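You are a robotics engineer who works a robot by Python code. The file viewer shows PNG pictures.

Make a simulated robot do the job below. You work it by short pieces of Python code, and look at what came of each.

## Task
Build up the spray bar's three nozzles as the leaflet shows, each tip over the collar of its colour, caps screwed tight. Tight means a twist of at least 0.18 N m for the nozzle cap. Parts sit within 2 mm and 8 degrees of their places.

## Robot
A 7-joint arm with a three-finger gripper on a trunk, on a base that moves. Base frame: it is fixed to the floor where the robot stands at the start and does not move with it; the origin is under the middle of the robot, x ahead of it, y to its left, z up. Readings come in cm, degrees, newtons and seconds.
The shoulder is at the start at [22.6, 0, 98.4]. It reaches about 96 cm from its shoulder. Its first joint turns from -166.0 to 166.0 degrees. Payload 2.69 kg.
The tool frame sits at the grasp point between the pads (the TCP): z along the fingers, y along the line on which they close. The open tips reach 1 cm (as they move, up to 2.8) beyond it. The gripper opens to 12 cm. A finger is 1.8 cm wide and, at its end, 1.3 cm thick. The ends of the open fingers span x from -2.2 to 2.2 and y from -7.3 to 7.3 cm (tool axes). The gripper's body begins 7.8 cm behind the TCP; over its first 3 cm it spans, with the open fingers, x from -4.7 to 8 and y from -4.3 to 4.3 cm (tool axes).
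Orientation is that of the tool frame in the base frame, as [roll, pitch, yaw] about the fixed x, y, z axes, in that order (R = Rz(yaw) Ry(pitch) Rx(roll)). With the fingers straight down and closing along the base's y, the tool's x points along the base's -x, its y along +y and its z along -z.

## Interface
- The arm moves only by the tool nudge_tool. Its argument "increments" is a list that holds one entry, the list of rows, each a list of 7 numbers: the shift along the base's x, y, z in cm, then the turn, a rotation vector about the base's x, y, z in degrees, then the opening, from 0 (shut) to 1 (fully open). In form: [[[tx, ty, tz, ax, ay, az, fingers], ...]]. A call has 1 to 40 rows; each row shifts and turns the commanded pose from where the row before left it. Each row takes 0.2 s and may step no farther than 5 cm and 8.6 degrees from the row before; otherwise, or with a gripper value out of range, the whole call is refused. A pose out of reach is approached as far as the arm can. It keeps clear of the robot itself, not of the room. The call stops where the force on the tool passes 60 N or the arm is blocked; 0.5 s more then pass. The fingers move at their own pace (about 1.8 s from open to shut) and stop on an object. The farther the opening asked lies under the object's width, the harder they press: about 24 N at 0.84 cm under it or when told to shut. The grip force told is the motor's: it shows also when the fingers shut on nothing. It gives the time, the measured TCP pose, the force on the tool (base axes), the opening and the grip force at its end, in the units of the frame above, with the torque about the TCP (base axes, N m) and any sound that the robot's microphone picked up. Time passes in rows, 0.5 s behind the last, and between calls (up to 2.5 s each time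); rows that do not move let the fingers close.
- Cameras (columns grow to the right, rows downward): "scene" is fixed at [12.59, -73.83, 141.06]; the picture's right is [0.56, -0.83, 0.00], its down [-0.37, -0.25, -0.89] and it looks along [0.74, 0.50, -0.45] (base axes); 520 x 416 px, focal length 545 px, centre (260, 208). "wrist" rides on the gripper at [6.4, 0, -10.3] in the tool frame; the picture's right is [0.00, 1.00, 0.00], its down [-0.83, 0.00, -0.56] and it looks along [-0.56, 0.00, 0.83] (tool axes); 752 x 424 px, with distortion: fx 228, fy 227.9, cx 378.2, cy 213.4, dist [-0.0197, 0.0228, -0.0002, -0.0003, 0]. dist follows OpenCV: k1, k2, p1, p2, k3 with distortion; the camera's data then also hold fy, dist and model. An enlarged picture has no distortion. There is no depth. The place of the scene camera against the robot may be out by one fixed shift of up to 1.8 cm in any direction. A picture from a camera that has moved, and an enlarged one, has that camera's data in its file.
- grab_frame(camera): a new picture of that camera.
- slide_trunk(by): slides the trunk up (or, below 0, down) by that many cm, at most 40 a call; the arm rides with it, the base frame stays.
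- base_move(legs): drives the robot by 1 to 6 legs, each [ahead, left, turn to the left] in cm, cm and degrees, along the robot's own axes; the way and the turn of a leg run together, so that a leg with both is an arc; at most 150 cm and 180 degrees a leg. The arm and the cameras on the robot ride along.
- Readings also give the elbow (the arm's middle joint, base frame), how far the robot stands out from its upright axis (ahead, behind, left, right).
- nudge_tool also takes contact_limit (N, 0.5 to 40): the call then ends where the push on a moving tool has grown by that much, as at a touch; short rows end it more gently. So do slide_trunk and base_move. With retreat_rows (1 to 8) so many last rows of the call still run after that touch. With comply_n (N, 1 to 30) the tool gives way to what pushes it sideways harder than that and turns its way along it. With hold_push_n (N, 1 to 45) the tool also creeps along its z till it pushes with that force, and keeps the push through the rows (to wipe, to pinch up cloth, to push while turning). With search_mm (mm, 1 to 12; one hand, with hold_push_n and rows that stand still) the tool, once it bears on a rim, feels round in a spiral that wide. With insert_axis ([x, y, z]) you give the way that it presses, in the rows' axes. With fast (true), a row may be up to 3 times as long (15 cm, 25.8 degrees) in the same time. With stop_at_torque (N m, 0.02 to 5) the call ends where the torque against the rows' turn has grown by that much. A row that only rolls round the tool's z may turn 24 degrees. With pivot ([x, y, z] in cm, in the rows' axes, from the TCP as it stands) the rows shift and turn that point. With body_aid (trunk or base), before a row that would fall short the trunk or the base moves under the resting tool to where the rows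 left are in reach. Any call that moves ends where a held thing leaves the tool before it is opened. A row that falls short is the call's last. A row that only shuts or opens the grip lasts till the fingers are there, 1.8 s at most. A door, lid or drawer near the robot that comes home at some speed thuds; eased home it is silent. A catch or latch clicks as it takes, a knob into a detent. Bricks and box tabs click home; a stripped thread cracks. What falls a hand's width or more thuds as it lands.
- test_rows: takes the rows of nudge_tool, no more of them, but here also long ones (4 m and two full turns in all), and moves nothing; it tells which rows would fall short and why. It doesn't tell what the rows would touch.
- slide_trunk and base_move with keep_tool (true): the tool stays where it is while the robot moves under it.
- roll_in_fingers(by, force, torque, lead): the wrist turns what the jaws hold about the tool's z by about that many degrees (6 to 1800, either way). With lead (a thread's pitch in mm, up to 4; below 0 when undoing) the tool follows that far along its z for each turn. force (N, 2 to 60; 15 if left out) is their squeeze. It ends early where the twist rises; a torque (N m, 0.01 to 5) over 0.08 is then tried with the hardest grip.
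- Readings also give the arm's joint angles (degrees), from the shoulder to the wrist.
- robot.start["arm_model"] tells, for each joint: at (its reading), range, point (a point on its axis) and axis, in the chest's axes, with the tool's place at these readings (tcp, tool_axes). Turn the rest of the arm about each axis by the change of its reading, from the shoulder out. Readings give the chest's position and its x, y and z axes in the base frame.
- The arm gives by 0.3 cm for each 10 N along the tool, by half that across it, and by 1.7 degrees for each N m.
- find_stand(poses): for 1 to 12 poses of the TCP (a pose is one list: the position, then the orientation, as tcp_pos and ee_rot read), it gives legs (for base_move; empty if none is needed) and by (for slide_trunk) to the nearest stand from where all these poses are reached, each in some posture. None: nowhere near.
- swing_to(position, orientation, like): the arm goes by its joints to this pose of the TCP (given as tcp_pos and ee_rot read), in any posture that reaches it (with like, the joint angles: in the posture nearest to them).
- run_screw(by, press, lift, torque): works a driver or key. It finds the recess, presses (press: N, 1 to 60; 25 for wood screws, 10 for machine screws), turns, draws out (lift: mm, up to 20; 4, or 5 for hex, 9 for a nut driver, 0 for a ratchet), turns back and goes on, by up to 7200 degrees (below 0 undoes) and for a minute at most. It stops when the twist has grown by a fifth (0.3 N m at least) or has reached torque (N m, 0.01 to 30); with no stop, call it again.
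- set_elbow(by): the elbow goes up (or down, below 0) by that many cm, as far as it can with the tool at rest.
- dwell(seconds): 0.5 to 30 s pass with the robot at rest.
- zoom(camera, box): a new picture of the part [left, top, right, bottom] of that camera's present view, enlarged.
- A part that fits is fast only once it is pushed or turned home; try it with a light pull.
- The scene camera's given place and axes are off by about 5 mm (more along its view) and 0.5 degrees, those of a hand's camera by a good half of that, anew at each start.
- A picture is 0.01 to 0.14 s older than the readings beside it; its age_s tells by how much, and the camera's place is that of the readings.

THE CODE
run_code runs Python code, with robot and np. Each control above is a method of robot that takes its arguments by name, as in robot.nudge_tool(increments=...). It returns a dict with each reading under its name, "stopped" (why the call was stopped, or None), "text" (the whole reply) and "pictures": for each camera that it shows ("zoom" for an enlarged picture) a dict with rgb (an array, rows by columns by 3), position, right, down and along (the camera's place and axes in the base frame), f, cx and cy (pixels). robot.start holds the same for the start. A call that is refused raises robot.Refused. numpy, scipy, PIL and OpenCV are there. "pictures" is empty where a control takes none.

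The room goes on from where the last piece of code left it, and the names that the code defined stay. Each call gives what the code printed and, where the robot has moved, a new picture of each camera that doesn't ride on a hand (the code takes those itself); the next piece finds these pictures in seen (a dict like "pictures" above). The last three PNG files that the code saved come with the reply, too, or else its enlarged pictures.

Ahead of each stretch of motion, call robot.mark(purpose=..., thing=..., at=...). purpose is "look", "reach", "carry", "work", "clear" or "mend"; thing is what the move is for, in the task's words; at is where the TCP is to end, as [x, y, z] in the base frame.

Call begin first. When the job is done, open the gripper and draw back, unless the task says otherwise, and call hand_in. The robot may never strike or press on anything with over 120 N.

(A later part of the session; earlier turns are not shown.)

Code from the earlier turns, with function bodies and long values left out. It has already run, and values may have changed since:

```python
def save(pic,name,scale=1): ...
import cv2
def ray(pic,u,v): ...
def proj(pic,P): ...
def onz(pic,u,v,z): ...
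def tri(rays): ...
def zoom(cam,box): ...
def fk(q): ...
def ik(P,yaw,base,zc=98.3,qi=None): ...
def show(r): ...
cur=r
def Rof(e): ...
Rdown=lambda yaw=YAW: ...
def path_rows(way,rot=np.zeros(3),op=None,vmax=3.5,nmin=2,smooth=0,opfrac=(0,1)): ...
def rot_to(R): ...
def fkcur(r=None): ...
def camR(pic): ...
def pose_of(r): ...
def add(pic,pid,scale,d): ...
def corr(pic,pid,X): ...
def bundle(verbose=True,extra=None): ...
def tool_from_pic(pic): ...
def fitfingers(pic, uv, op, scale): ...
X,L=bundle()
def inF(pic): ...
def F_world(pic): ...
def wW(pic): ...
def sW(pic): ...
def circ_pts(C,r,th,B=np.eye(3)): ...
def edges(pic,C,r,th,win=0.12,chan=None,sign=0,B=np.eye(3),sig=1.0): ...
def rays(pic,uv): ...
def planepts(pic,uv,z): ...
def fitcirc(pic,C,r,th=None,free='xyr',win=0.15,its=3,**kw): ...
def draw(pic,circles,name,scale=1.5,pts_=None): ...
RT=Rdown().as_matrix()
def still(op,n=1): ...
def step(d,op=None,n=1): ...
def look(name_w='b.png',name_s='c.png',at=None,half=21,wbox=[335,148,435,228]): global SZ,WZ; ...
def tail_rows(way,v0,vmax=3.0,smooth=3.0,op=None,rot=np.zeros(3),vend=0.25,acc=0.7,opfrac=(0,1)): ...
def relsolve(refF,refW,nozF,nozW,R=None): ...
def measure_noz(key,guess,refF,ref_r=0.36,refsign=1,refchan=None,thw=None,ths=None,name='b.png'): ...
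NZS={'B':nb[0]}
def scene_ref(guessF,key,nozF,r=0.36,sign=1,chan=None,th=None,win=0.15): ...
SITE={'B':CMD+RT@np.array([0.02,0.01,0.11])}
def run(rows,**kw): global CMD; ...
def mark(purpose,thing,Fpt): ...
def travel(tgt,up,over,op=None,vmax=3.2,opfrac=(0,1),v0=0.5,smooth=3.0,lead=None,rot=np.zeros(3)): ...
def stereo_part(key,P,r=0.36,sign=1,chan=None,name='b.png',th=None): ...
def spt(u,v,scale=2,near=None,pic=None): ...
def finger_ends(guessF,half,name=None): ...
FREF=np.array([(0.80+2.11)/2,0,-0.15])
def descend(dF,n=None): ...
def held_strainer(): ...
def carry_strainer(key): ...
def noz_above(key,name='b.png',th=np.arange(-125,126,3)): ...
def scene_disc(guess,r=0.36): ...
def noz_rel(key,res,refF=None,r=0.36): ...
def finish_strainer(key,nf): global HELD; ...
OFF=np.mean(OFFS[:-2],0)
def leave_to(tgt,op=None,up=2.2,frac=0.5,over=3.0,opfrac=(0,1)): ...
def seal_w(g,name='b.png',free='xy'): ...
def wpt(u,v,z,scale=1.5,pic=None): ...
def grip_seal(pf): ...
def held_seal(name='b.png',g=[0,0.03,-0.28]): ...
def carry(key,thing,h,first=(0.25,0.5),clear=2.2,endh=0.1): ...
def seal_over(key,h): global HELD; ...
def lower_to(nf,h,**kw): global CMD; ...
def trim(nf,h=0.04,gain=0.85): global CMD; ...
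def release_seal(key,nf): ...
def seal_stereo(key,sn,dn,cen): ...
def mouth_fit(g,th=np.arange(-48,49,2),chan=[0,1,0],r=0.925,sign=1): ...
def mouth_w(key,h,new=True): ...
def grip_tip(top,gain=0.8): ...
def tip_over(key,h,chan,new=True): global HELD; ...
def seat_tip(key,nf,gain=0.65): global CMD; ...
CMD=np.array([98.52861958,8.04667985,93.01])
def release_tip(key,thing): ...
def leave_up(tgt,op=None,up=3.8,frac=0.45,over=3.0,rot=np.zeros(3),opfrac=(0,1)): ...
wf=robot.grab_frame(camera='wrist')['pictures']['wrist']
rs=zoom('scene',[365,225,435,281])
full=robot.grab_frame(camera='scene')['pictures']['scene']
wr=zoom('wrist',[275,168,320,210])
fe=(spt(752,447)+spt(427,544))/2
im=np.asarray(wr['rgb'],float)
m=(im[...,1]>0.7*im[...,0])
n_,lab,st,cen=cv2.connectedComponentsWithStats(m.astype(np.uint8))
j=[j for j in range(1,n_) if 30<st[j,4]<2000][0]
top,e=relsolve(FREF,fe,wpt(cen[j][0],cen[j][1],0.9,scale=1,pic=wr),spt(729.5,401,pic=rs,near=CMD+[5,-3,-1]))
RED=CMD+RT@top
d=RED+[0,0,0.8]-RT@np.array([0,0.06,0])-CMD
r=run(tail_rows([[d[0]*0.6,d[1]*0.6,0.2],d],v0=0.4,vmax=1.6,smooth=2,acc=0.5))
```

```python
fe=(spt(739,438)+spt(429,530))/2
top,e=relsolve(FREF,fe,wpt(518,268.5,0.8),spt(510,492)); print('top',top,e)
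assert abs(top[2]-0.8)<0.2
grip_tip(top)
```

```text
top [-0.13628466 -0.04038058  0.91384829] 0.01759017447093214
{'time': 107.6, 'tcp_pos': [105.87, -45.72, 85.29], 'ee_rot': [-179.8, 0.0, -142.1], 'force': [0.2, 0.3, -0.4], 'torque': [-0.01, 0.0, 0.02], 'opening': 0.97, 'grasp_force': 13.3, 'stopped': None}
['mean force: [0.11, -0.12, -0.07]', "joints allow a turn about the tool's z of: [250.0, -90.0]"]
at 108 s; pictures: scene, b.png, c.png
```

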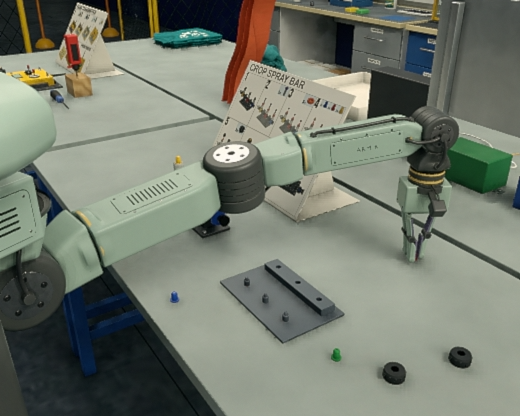

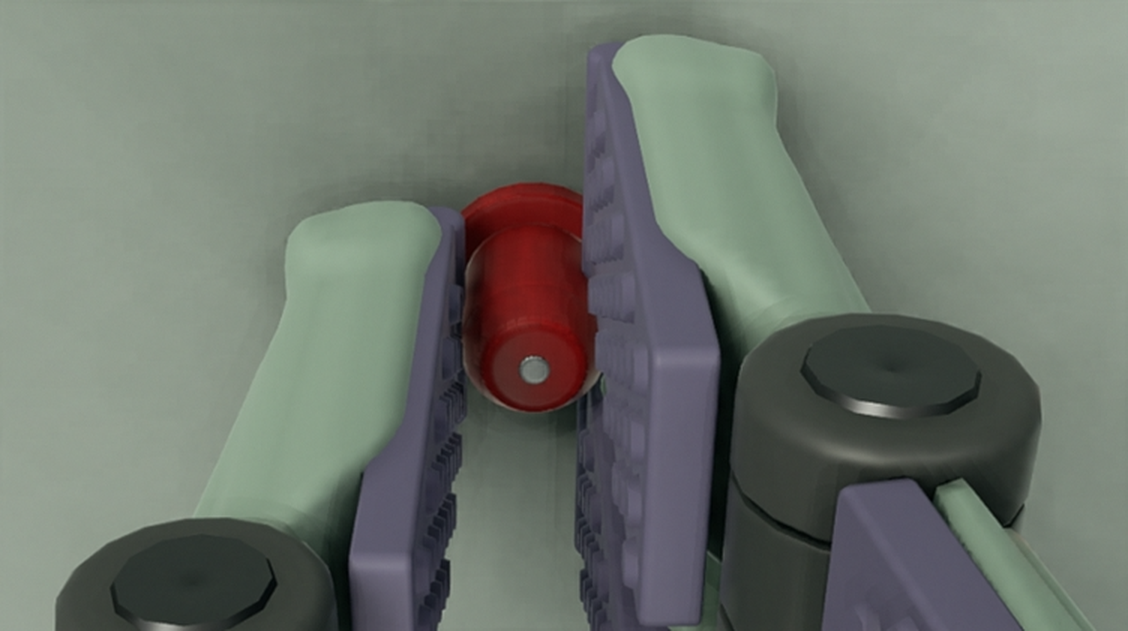

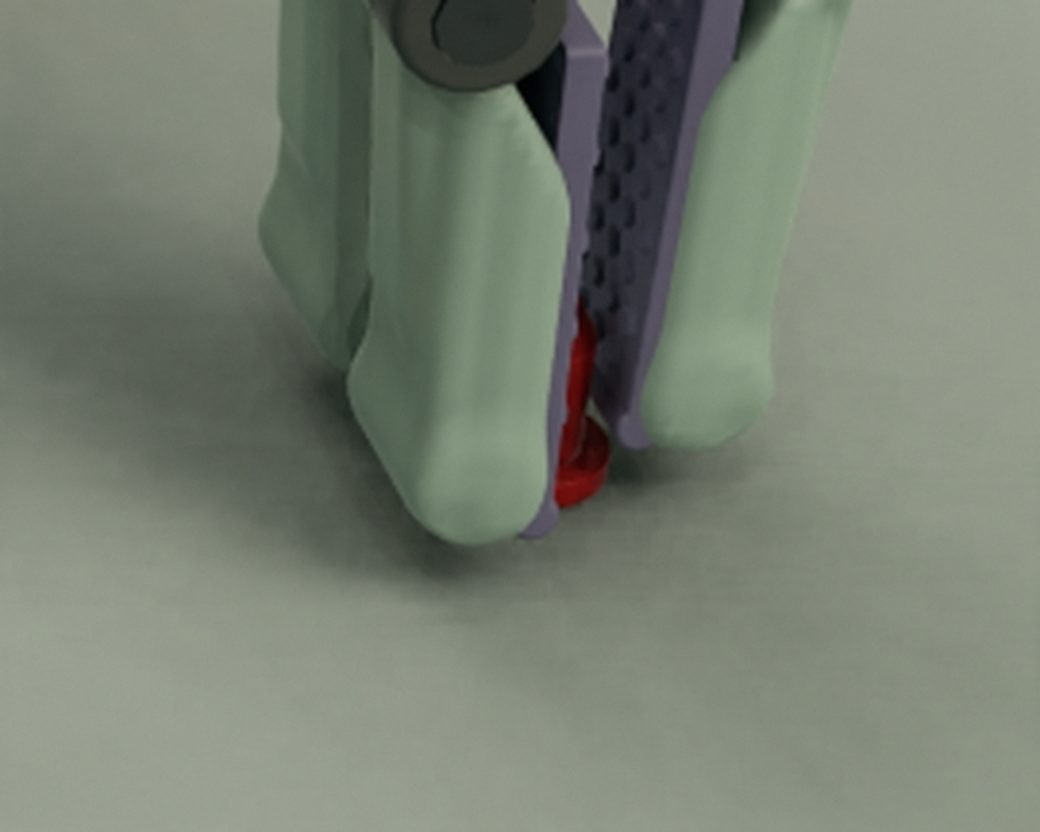

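```python
TOP=wpt(535,369.5,-1.17); HELD=TOP.copy(); print(TOP)
def carry(key,thing,h,first=(0.25,0.5),clear=2.2,endh=0.1,up=3.5,rot=np.zeros(3),go=True,s1=None):
    tgt=SITE[key]+[0,0,h]-RT@np.array([HELD[0],HELD[1],0])
    mark('carry',thing,SITE[key]+[0,0,endh])
    rows=[]
    for s_ in first: rows+=step([0,0,s_])
    d=tgt-CMD-[0,0,sum(first)]
    lat=np.array([d[0],d[1],0]); Lh=np.linalg.norm(lat); u=lat/Lh
    dB=(SITE['B']-CMD)@u
    if s1 is None: s1=max(min(dB-7,Lh-7),0.3*Lh)
    rows+=tail_rows([[0,0,up],u*s1+[0,0,d[2]+clear],lat*0.99+[0,0,d[2]+clear],d],v0=0.9,vmax=3.4,smooth=[3,4,2.2],rot=rot)
    c=CMD+np.cumsum(np.array(rows)[:,:3],0)
    for k in SITE:
        m=np.linalg.norm(c[:,:2]-SITE[k][:2],axis=1)<5
        if m.any(): print(k,'least height',(c[m,2]-SITE[k][2]).min().round(2))
    t=robot.test_rows(increments=[rows])['text']; print(t); assert 'every row' in t
    return run(rows) if go else rows
r=carry('R','red tip',1.3,endh=0.25,up=1.5)
REDC=[1,-1,0]
res,fl=tip_over('R',1.3,[0,-1,0])
```

```text
[ 0.02584049  0.07975467 -1.17      ]
R least height 1.3
every row is in reach
{'time': 112.3, 'tcp_pos': [94.7, 0.1, 97.04], 'ee_rot': [-179.8, 0.0, -142.1], 'force': [0.2, -0.3, -0.5], 'torque': [-0.01, -0.03, 0.02], 'opening': 0.97, 'grasp_force': 13.5, 'stopped': None}
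["joints allow a turn about the tool's z of: [240.0, -100.0]"]
mouth (array([0.13852769, 0.04744943, 1.3       ]), 0.925, np.float64(0.0024640572896490465), 33)
flange (array([0.01262381, 0.07212134, 0.51      ]), 0.805, np.float64(0.007846941316445477), 19)
at 112 s; pictures: scene, c.png, b.png
```

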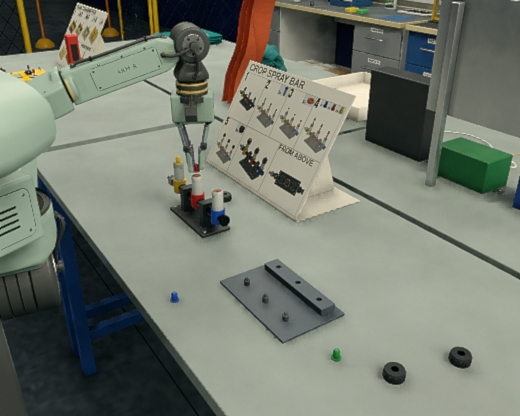

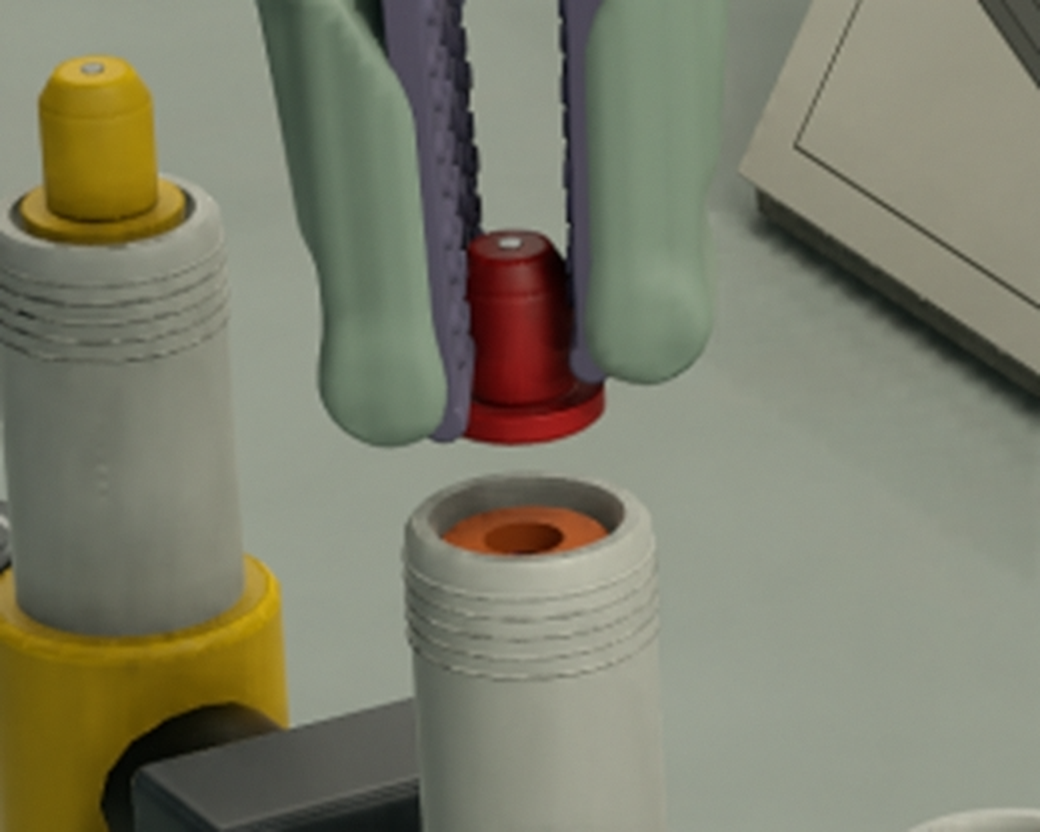

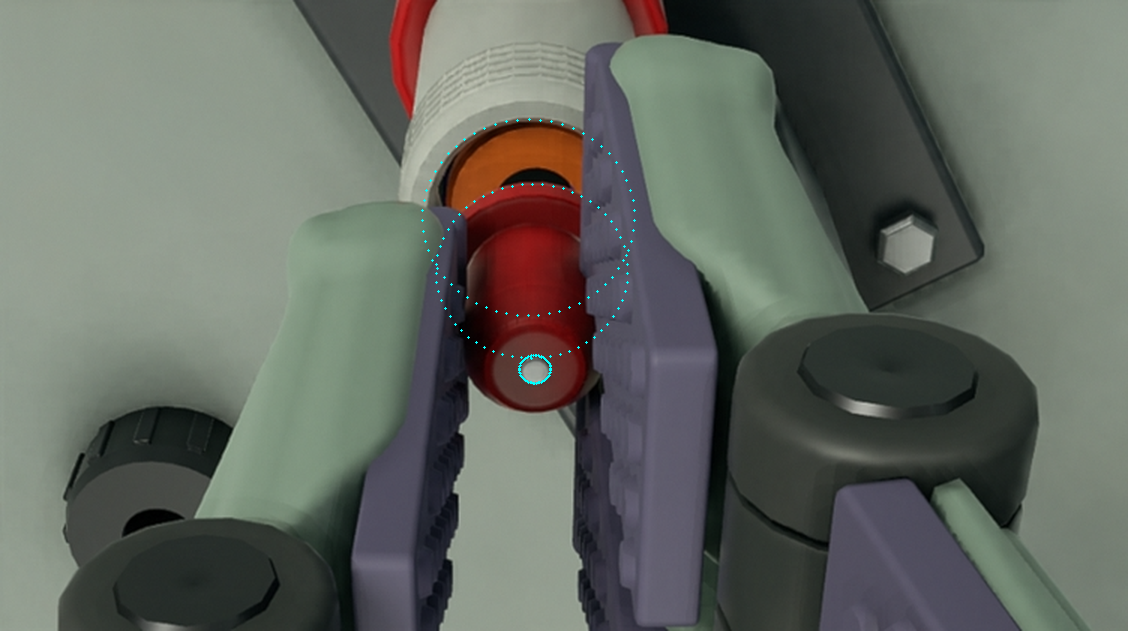

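```python
nf,e=relsolve(TOP,spt(510,243),res[0],NZS['R']); print(nf,e,nf-HELD)
assert np.linalg.norm((nf-HELD)[:2])<0.13
c0=CMD.copy()
res=seat_tip('R',nf)
```

```text
[3.92259669e-04 5.31932816e-02 1.60710447e+00] 0.010658822799953782 [-0.02544823 -0.02656139  2.77710447]
[-0.01654135 -0.0172649   1.30710447]
{'time': 113.7, 'tcp_pos': [94.87, 0.12, 95.97], 'ee_rot': [-179.8, 0.0, -142.1], 'force': [0.1, -0.1, 2.1], 'torque': [0.03, 0.01, 0.02], 'opening': 0.97, 'grasp_force': 13.6, 'stopped': None}
["joints allow a turn about the tool's z of: [250.0, -100.0]"]
mouth (array([0.10651236, 0.05480424, 0.25      ]), 0.925, np.float64(0.0012157678885947876), 29)
at 114 s; pictures: scene, c.png, b.png
```

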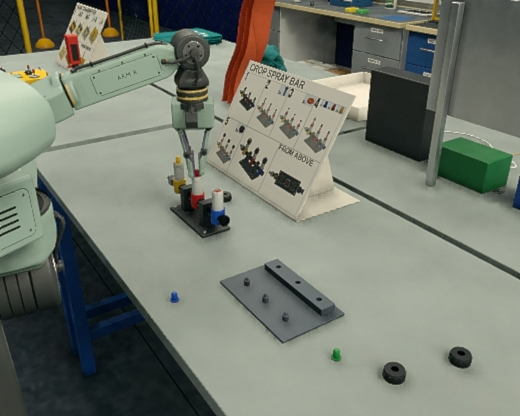

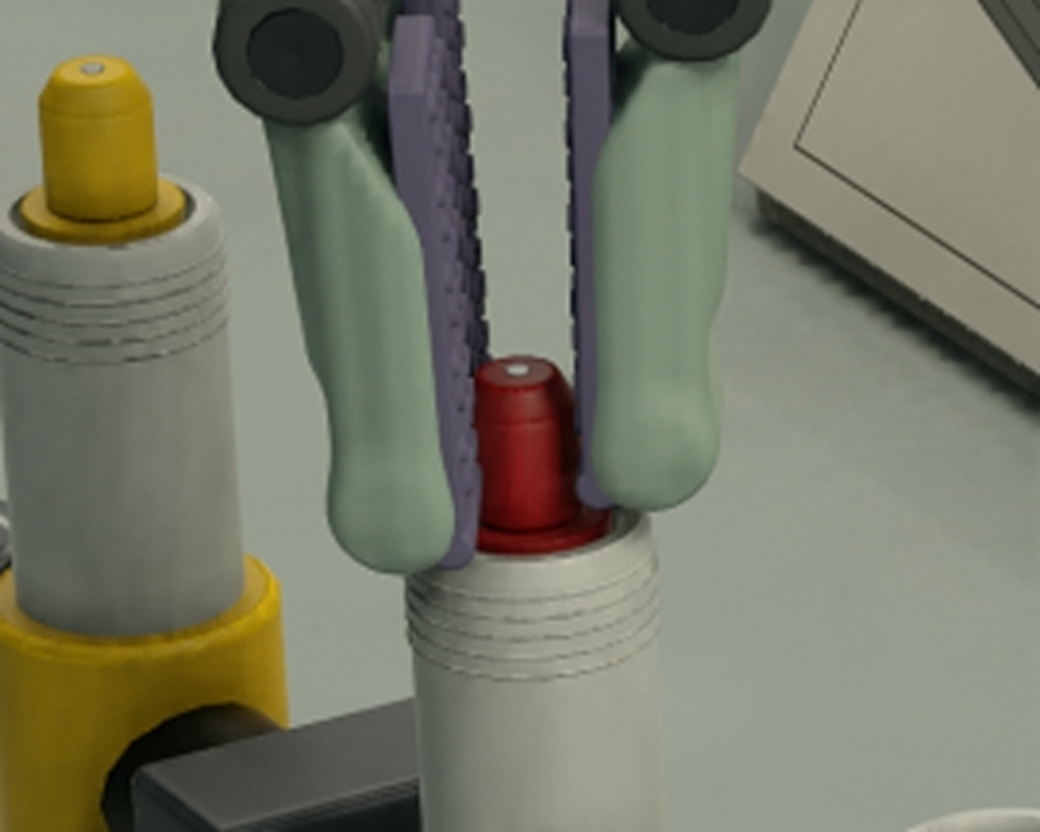

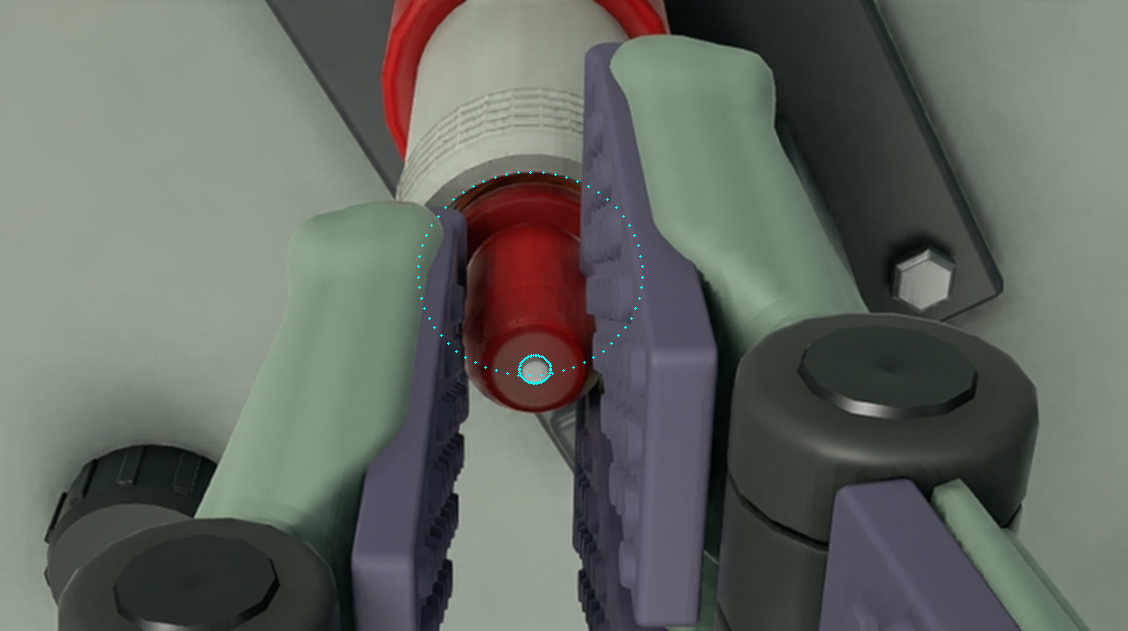

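```python
nf,e=relsolve(TOP,spt(517,369.5),res[0],NZS['R']); print(nf,e,nf-HELD)
print('CMD',CMD,'by site',SITE['R']-RT@nf,'by reading',np.array(cur['tcp_pos'])+OFF)
CMD[2]=(SITE['R']-RT@nf)[2]-0.05
release_tip('R','red tip')
bs=zoom('scene',[154,281,194,313]); save(bs,'e.png',1)
print(proj(sW(bs),L['blu']))
```

```text
[0.08376027 0.05627436 0.29678032] 0.0035966803400526715 [ 0.05791978 -0.02348031  1.46678032]
CMD [95.18566921 -0.24636709 92.76356567] by site [95.19319061 -0.18878432 93.06745046] by reading [95.20136389 -0.15357604 93.10082077]
{'time': 114.5, 'tcp_pos': [94.83, 0.12, 95.67], 'ee_rot': [-179.8, 0.0, -142.1], 'force': [0.0, -0.9, -0.5], 'torque': [-0.03, -0.01, 0.01], 'opening': 2.68, 'grasp_force': 0.0, 'stopped': None}
['mean force: [0.06, -0.24, 0.82]', "joints allow a turn about the tool's z of: [250.0, -100.0]"]
[259.29794202 145.67647453]
at 115 s; pictures: scene, a.png, d.png, e.png
```

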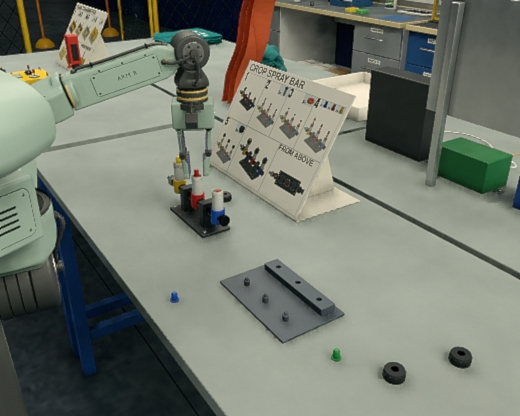

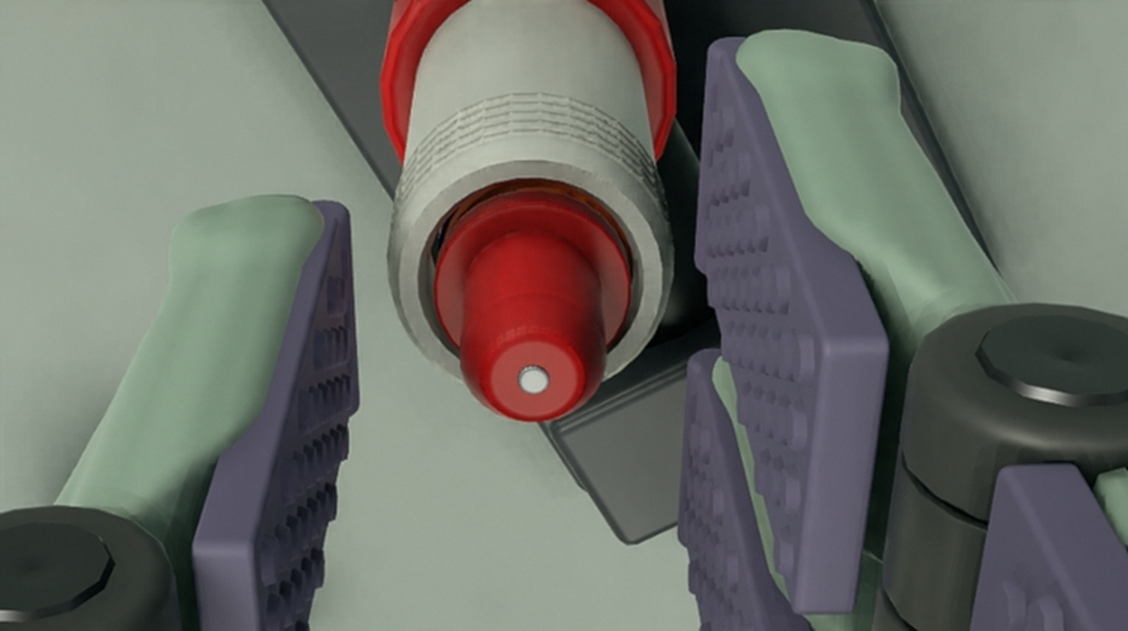

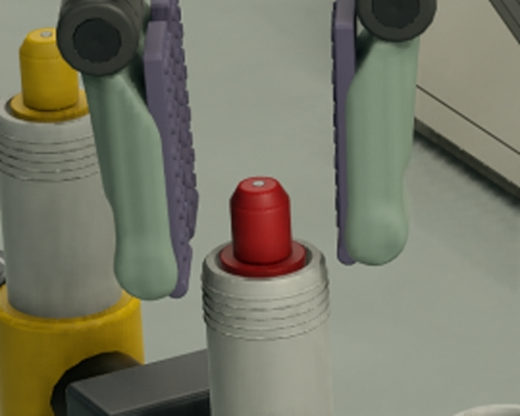

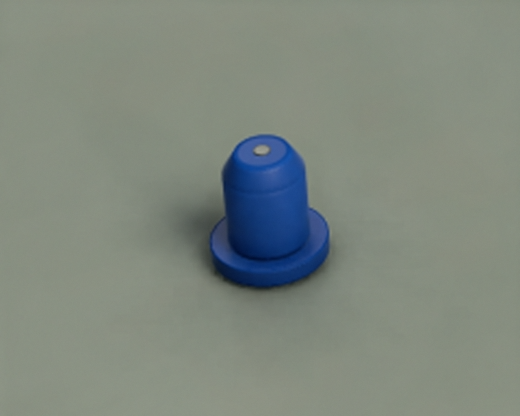

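```python
CMD[2]=92.88
BLU=np.array([L['blu'][0]+0.1,L['blu'][1]-0.03,83.72])
d=BLU+[0,0,0.8]-CMD
rows=tail_rows([[0,0,3.8],[d[0]*0.45,d[1]*0.45,3.0],d+[0,0,3.0],d],v0=0.5,vmax=3.4,smooth=[1.9,4,3.0])
print(robot.test_rows(increments=[rows+step([0,0,-2.1])])['text'])
for zc in (98.3,94,90):
    print(zc,ik(BLU-OFF-[0,0,1.2],-142,[22.4,-10,0],zc=zc,qi=np.array(cur['joint angles'])))
```

```text
would fall short: row 17 (row 17: joint 4 at its end (1 is at the shoulder); short by 0.6 cm and 0.0 degrees; the last pose is in reach with the trunk moved by -5.0 cm; with body_aid the robot looks for a place from which the rows are in reach)
98.3 (array([ -64.04864684,  102.59767567,   69.42009947,  147.        ,
       -113.99327143,  -90.22164496, -123.29794352]), np.float64(0.012969942990303785), array([ 63.12426429,  19.90460926, 107.35779831]))
94 (array([ -64.27060918,  104.83687232,   61.90933363,  143.67166047,
       -121.28991977,  -93.624268  , -122.1520202 ]), np.float64(0.00024449251203835715), array([ 62.62524567,  19.61751315, 104.82005086]))
90 (array([ -64.25076156,  107.15267034,   55.99329958,  139.76928466,
       -127.06845754,  -96.88416834, -121.11443379]), np.float64(0.00011881669190843155), array([ 62.22465999,  19.19082841, 102.49832662]))
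at 115 s; pictures: scene
```

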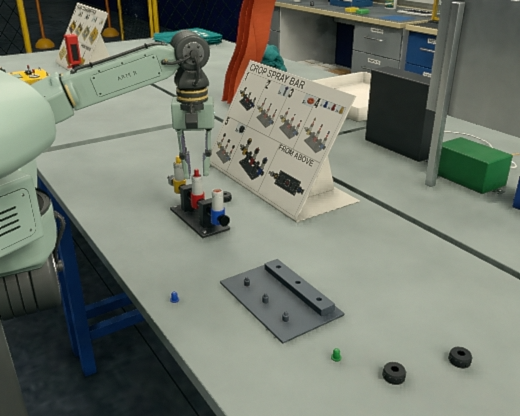

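```python
mark('reach','blue tip',BLU-[0,0,1.2])
d=BLU+[0,0,0.9+5]-RT@np.array([0,0.06,0])-CMD
rows=tail_rows([[0,0,3.8],[d[0]*0.45,d[1]*0.45,3.2],d],v0=0.5,vmax=3.4,smooth=[1.9,5])
t=robot.test_rows(increments=[rows])['text']; print(t); assert 'every row' in t
r=run(rows); print(r['joint angles'],r['chest position'])
def trunk(by):
    global cur,CMD
    z0=cur['chest position'][2]
    cur=robot.slide_trunk(by=by); show(cur); CMD=CMD+[0,0,by]; print('chest',z0,cur['chest position'],cur['joint angles'],'CMD',CMD,np.array(cur['tcp_pos'])+OFF)
trunk(-5)
look(half=18)
```

```text
every row is in reach
{'time': 118.2, 'tcp_pos': [69.27, -15.77, 92.45], 'ee_rot': [-179.7, 0.0, -142.1], 'force': [0.2, -0.7, 0.1], 'torque': [0.01, -0.01, -0.01], 'opening': 2.68, 'grasp_force': 0.0, 'stopped': None}
["joints allow a turn about the tool's z of: [300.0, -40.0]"]
[-65.4, 108.4, 58.1, 141.4, -126.1, -93.7, -120.5] [34.91, -9.87, 98.4]
{'time': 119.4, 'tcp_pos': [69.24, -15.77, 87.48], 'ee_rot': [-179.8, 0.0, -142.1], 'force': [-0.2, 0.3, 0.2], 'torque': [0.03, -0.01, 0.0], 'opening': 2.68, 'grasp_force': 0.1, 'stopped': None}
chest 98.4 [34.89, -9.94, 93.63] [-65.3, 108.0, 58.5, 141.6, -125.6, -93.7, -120.6] CMD [ 69.64387199 -16.02282163  84.62      ] [ 69.57136389 -16.04357604  84.61082077]
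at 119 s; pictures: scene, b.png, c.png
```

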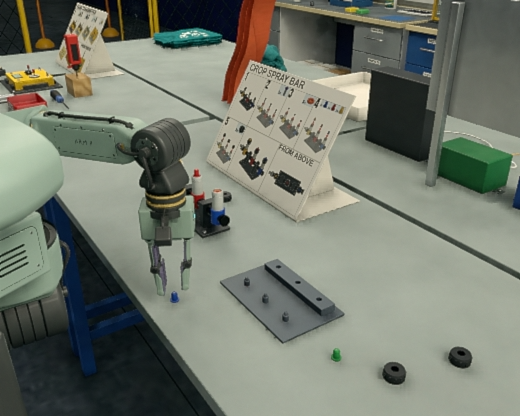

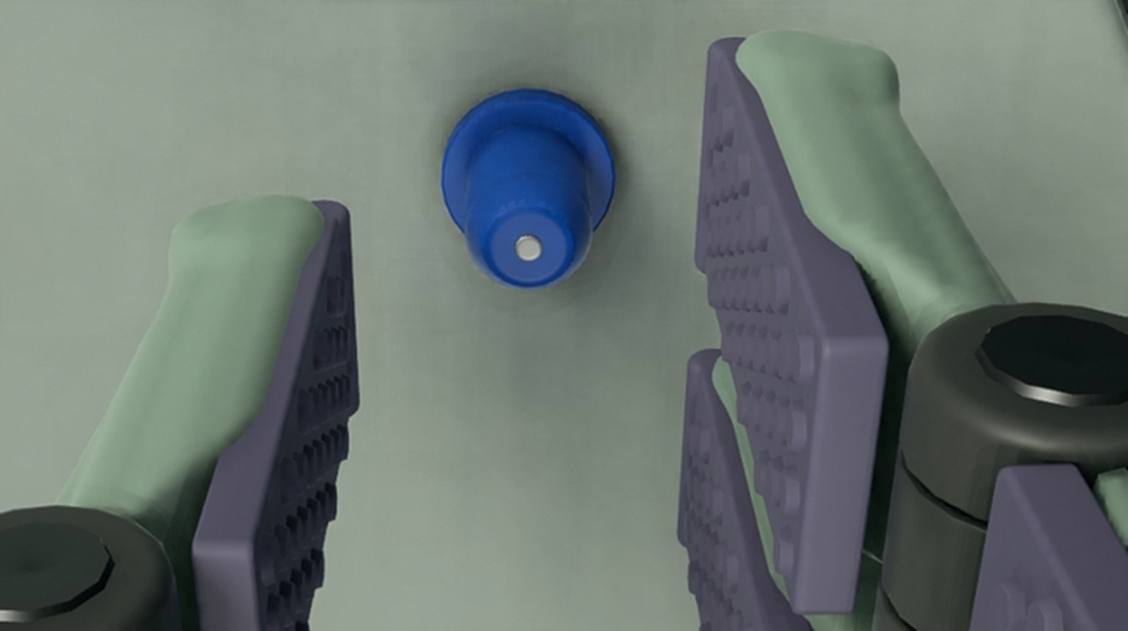

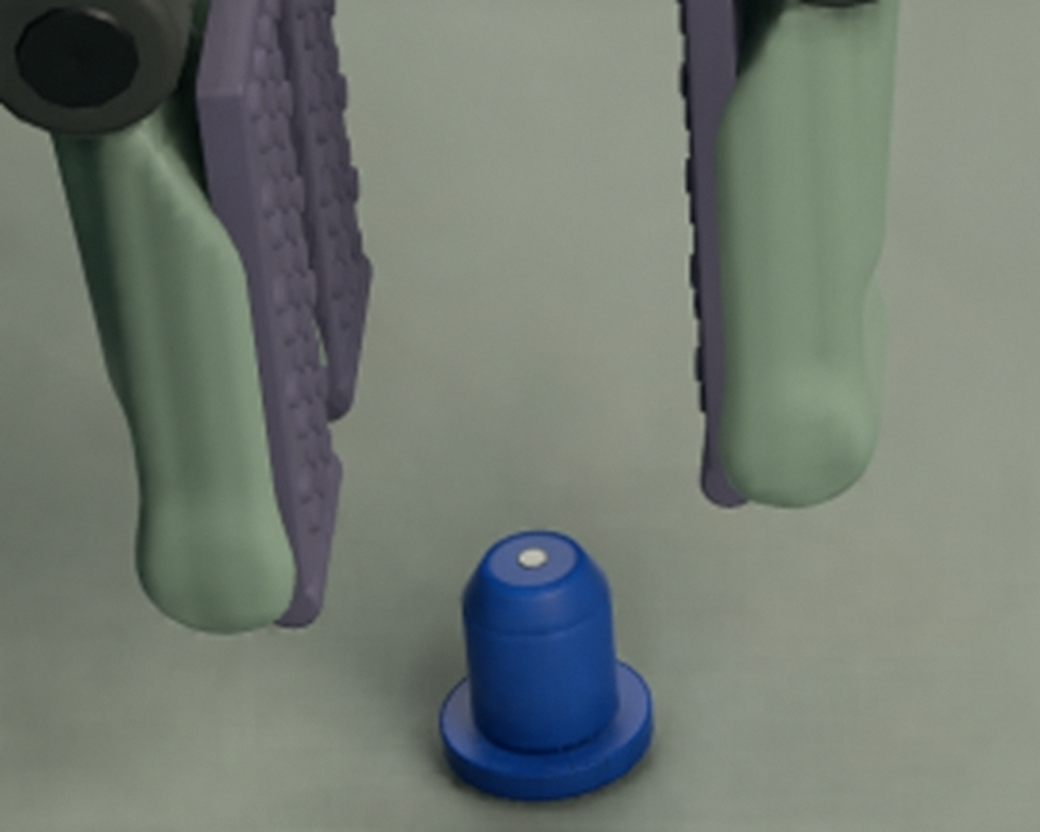

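```python
fe=(spt(726,482)+spt(295,602))/2
top,e=relsolve(FREF,fe,wpt(528,248,0.9),spt(532.5,558)); print('top',top,e)
assert abs(top[2]-0.95)<0.25
t=robot.test_rows(increments=[step([0,0,-(top[2]+1.2)])])['text']; print(t); assert 'every row' in t
grip_tip(top)
```

```text
top [0.00214207 0.04201981 1.03788556] 0.0009768606775821809
every row is in reach
{'time': 121.5, 'tcp_pos': [69.29, -15.7, 85.26], 'ee_rot': [-179.8, 0.0, -142.1], 'force': [0.5, -0.6, -0.2], 'torque': [0.0, 0.0, -0.02], 'opening': 0.95, 'grasp_force': 8.9, 'stopped': None}
['mean force: [0.12, -0.18, -0.08]', "joints allow a turn about the tool's z of: [300.0, -50.0]"]
at 122 s; pictures: scene, b.png, c.png
```

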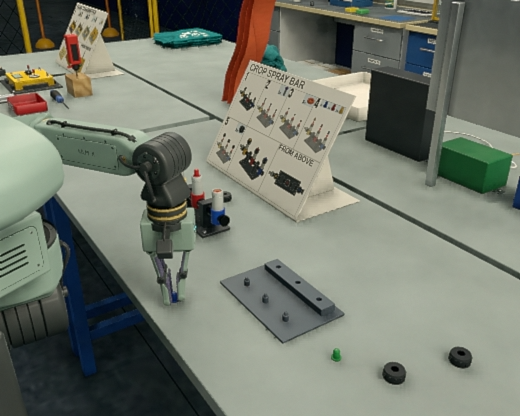

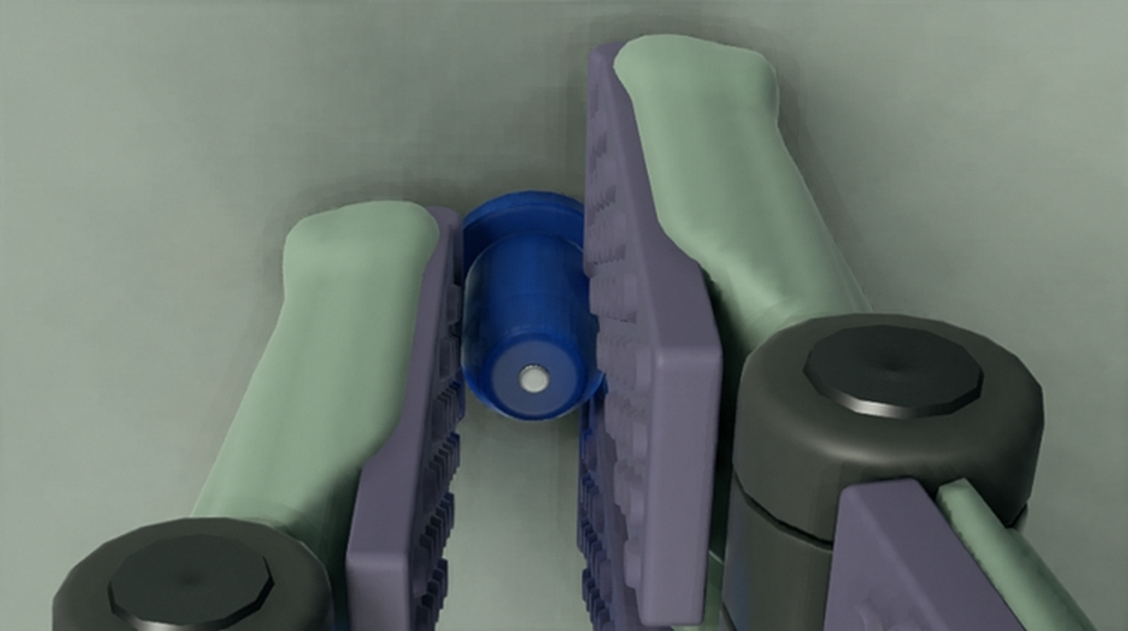

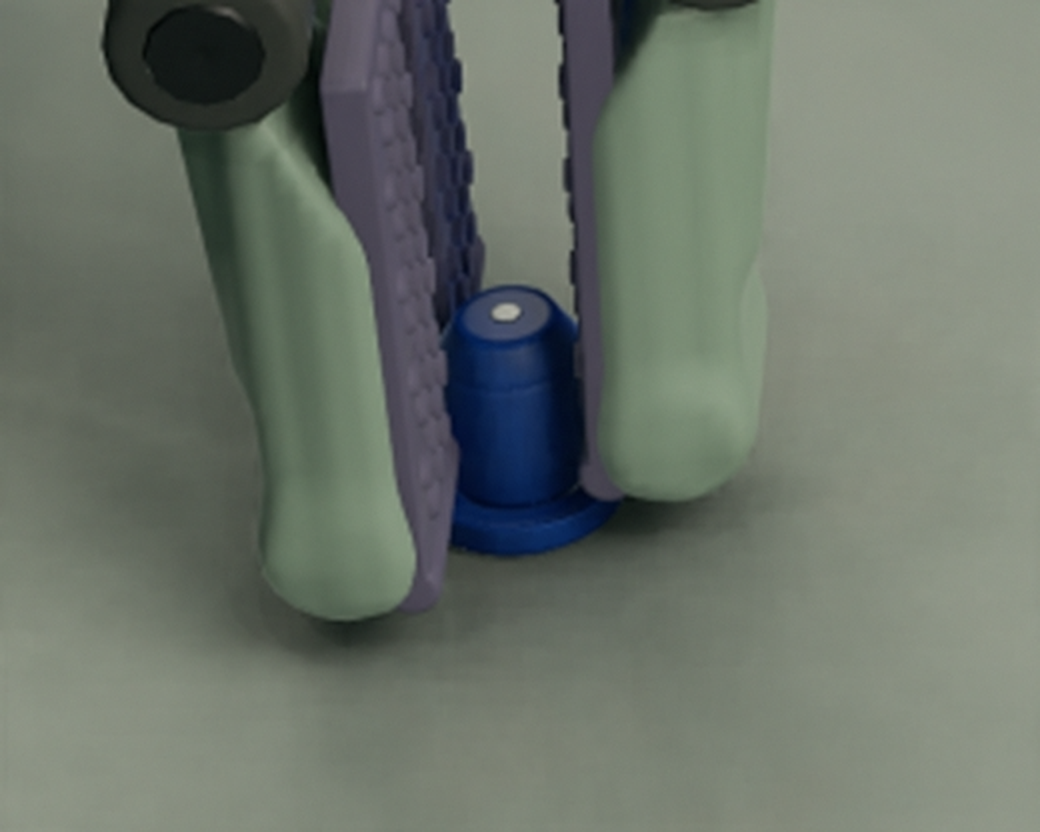

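```python
fe=(spt(603,477)+spt(417,588))/2
TOP,e=relsolve(FREF+[0,0,-0.14],fe,wpt(534,379,-1.2),spt(506,312)); print('top',TOP,e); HELD=TOP.copy()
mark('carry','blue tip',SITE['B']+[0,0,0.25])
trunk(7)
d=SITE['B']+[0,0,1.3]-RT@np.array([HELD[0],HELD[1],0])-CMD
rows=tail_rows([[d[0]*0.6,d[1]*0.6,d[2]+2.0],[d[0]*0.99,d[1]*0.99,d[2]+2.2],d],v0=0.6,vmax=3.4,smooth=[4,2.2])
t=robot.test_rows(increments=[rows])['text']; print(t); assert 'every row' in t
r=run(rows)
res,fl=tip_over('B',1.3,[-1,0,0])
```

```text
top [ 0.01020143  0.07305331 -1.28885051] 0.006521376303389559
{'time': 122.9, 'tcp_pos': [69.2, -15.73, 92.28], 'ee_rot': [-179.8, -0.1, -142.1], 'force': [0.1, -0.8, 0.1], 'torque': [-0.03, -0.01, 0.02], 'opening': 0.95, 'grasp_force': 8.8, 'stopped': None}
chest 93.62 [34.9, -9.96, 100.3] [-65.2, 107.0, 61.6, 143.5, -122.6, -91.9, -121.2] CMD [ 69.65137738 -16.03521153  89.38211444] [ 69.53136389 -16.00357604  89.41082077]
every row is in reach
{'time': 125.8, 'tcp_pos': [91.23, -8.18, 96.98], 'ee_rot': [-179.8, -0.1, -142.1], 'force': [0.2, 0.2, -0.7], 'torque': [0.04, 0.02, -0.02], 'opening': 0.95, 'grasp_force': 9.1, 'stopped': None}
["joints allow a turn about the tool's z of: [260.0, -90.0]"]
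mouth (array([0.02631988, 0.0136737 , 1.3       ]), 0.925, np.float64(0.003453321733851711), 35)
flange (array([-0.00356892,  0.07324269,  0.39114949]), 0.805, np.float64(0.008733511612150247), 32)
at 126 s; pictures: scene, c.png, b.png
```

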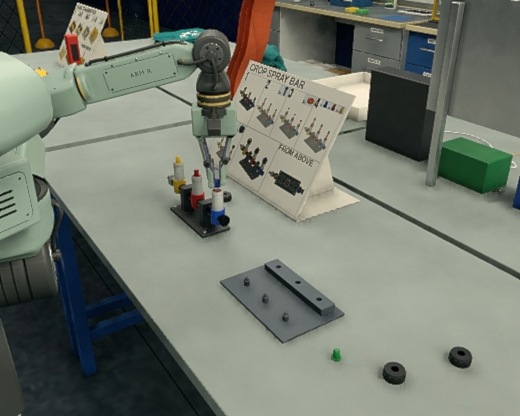

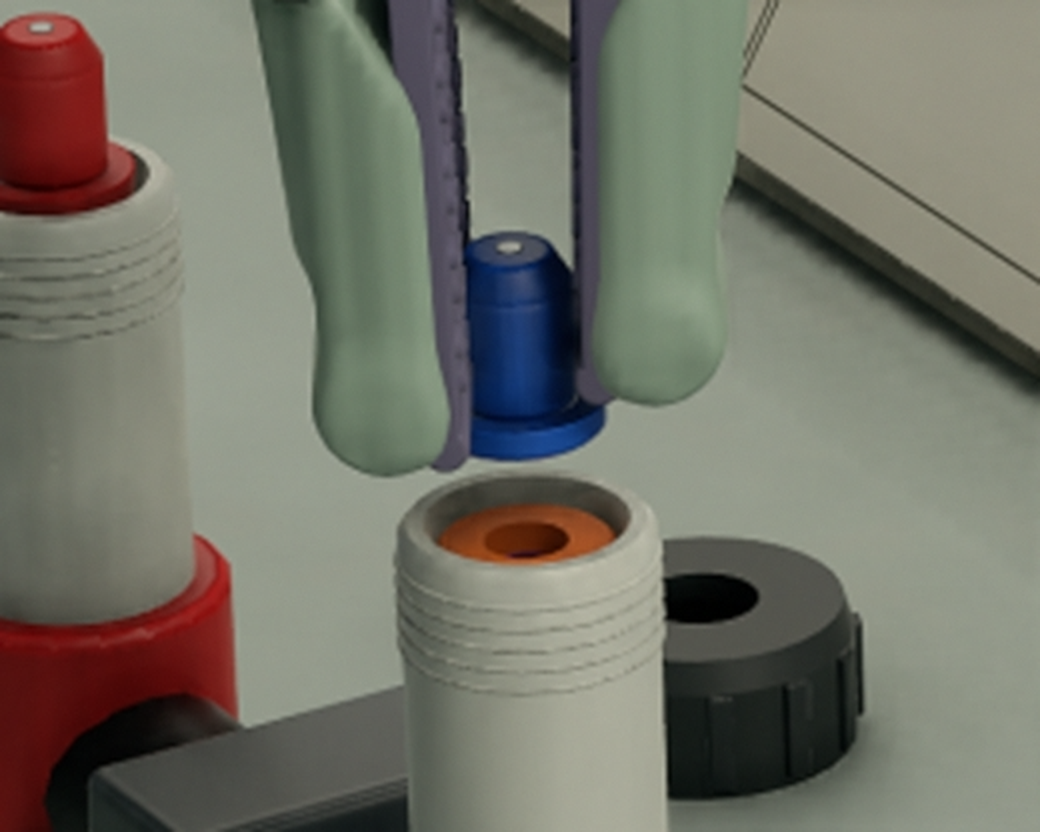

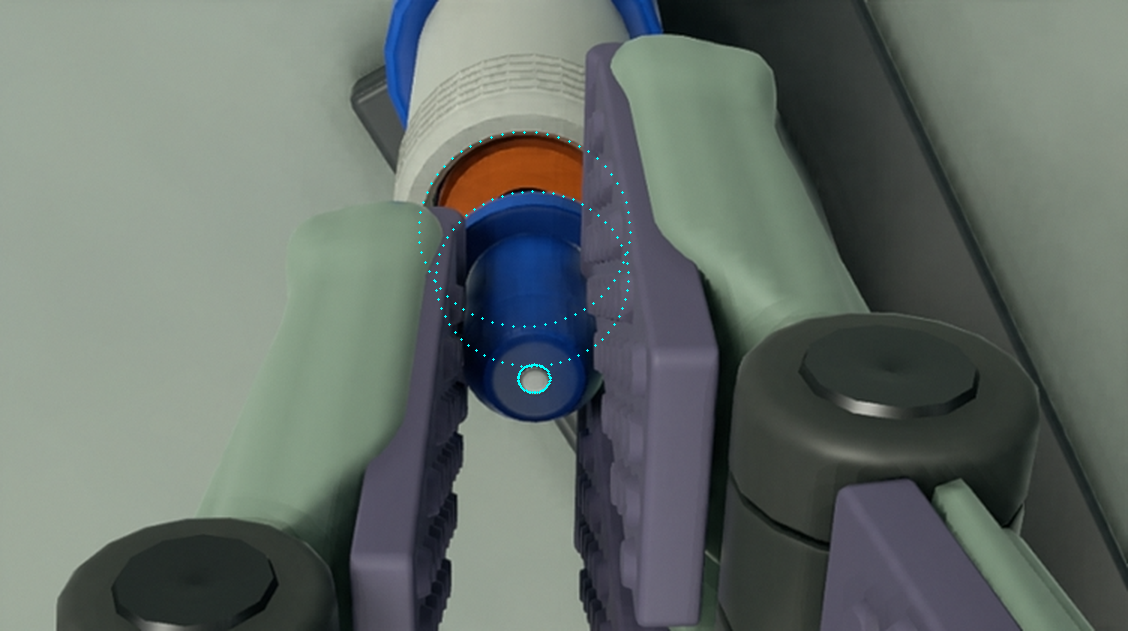

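```python
nf,e=relsolve(TOP,spt(509,247),res[0],NZS['B']); print(nf,e,nf-HELD)
assert np.linalg.norm((nf-HELD)[:2])<0.13
c0=CMD.copy()
res=seat_tip('B',nf,gain=0.8)
```

```text
[4.34008002e-04 1.28300065e-02 1.35638060e+00] 0.004479897321317594 [-0.00976742 -0.0602233   2.64523111]
[-0.00781394 -0.04817864  1.17523111]
{'time': 127.3, 'tcp_pos': [91.41, -8.34, 95.85], 'ee_rot': [-179.8, 0.0, -142.1], 'force': [1.1, -0.1, 0.6], 'torque': [0.01, 0.01, 0.02], 'opening': 0.95, 'grasp_force': 8.5, 'stopped': None}
["joints allow a turn about the tool's z of: [260.0, -90.0]"]
mouth (array([-0.00664117,  0.09933508,  0.25      ]), 0.925, np.float64(0.001477180050333926), 31)
at 127 s; pictures: scene, c.png, b.png
```

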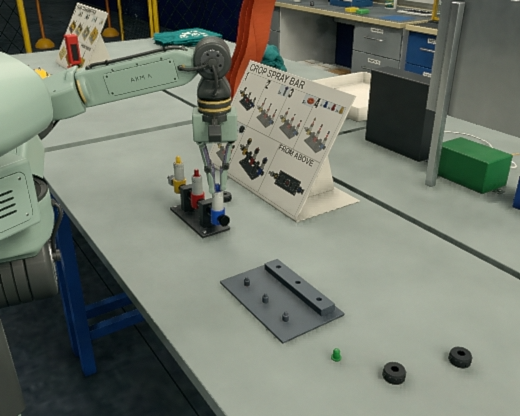

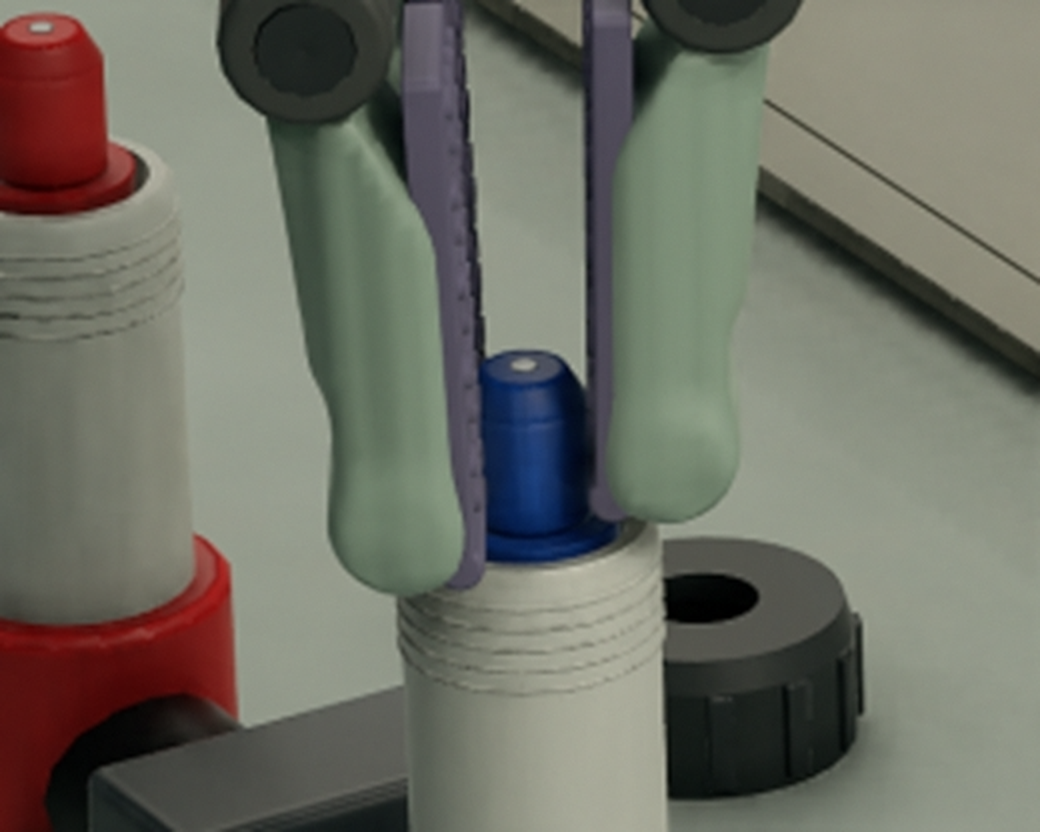

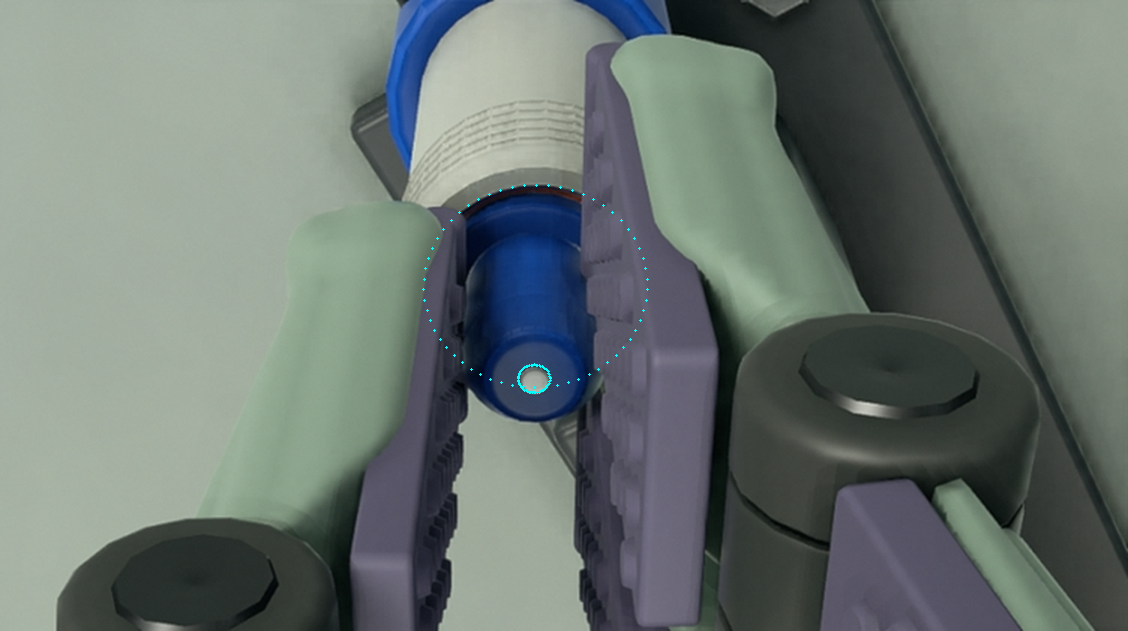

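```python
nf,e=relsolve(TOP,spt(523,365.5),res[0],NZS['B']); print(nf,e,nf-HELD)
print('CMD',CMD,'by site',SITE['B']-RT@nf,'by reading',np.array(cur['tcp_pos'])+OFF)
release_tip('B','blue tip')
cz=zoom('scene',[376,338,478,392]); save(cz,'e.png',2)
```

```text
[0.01530871 0.09746883 0.20574418] 0.004540909049431718 [0.00510728 0.02441552 1.49459469]
CMD [91.7883145  -8.61177767 92.85833718] by site [91.77155159 -8.59471846 92.93931246] by reading [91.74136389 -8.61357604 92.98082077]
{'time': 128.0, 'tcp_pos': [91.41, -8.34, 95.81], 'ee_rot': [-179.7, 0.0, -142.1], 'force': [-0.4, 0.0, 0.2], 'torque': [-0.03, -0.02, -0.04], 'opening': 2.72, 'grasp_force': 0.0, 'stopped': None}
['mean force: [-0.24, -0.22, 0.39]', "joints allow a turn about the tool's z of: [260.0, -90.0]"]
at 128 s; pictures: scene, a.png, d.png, e.png
```

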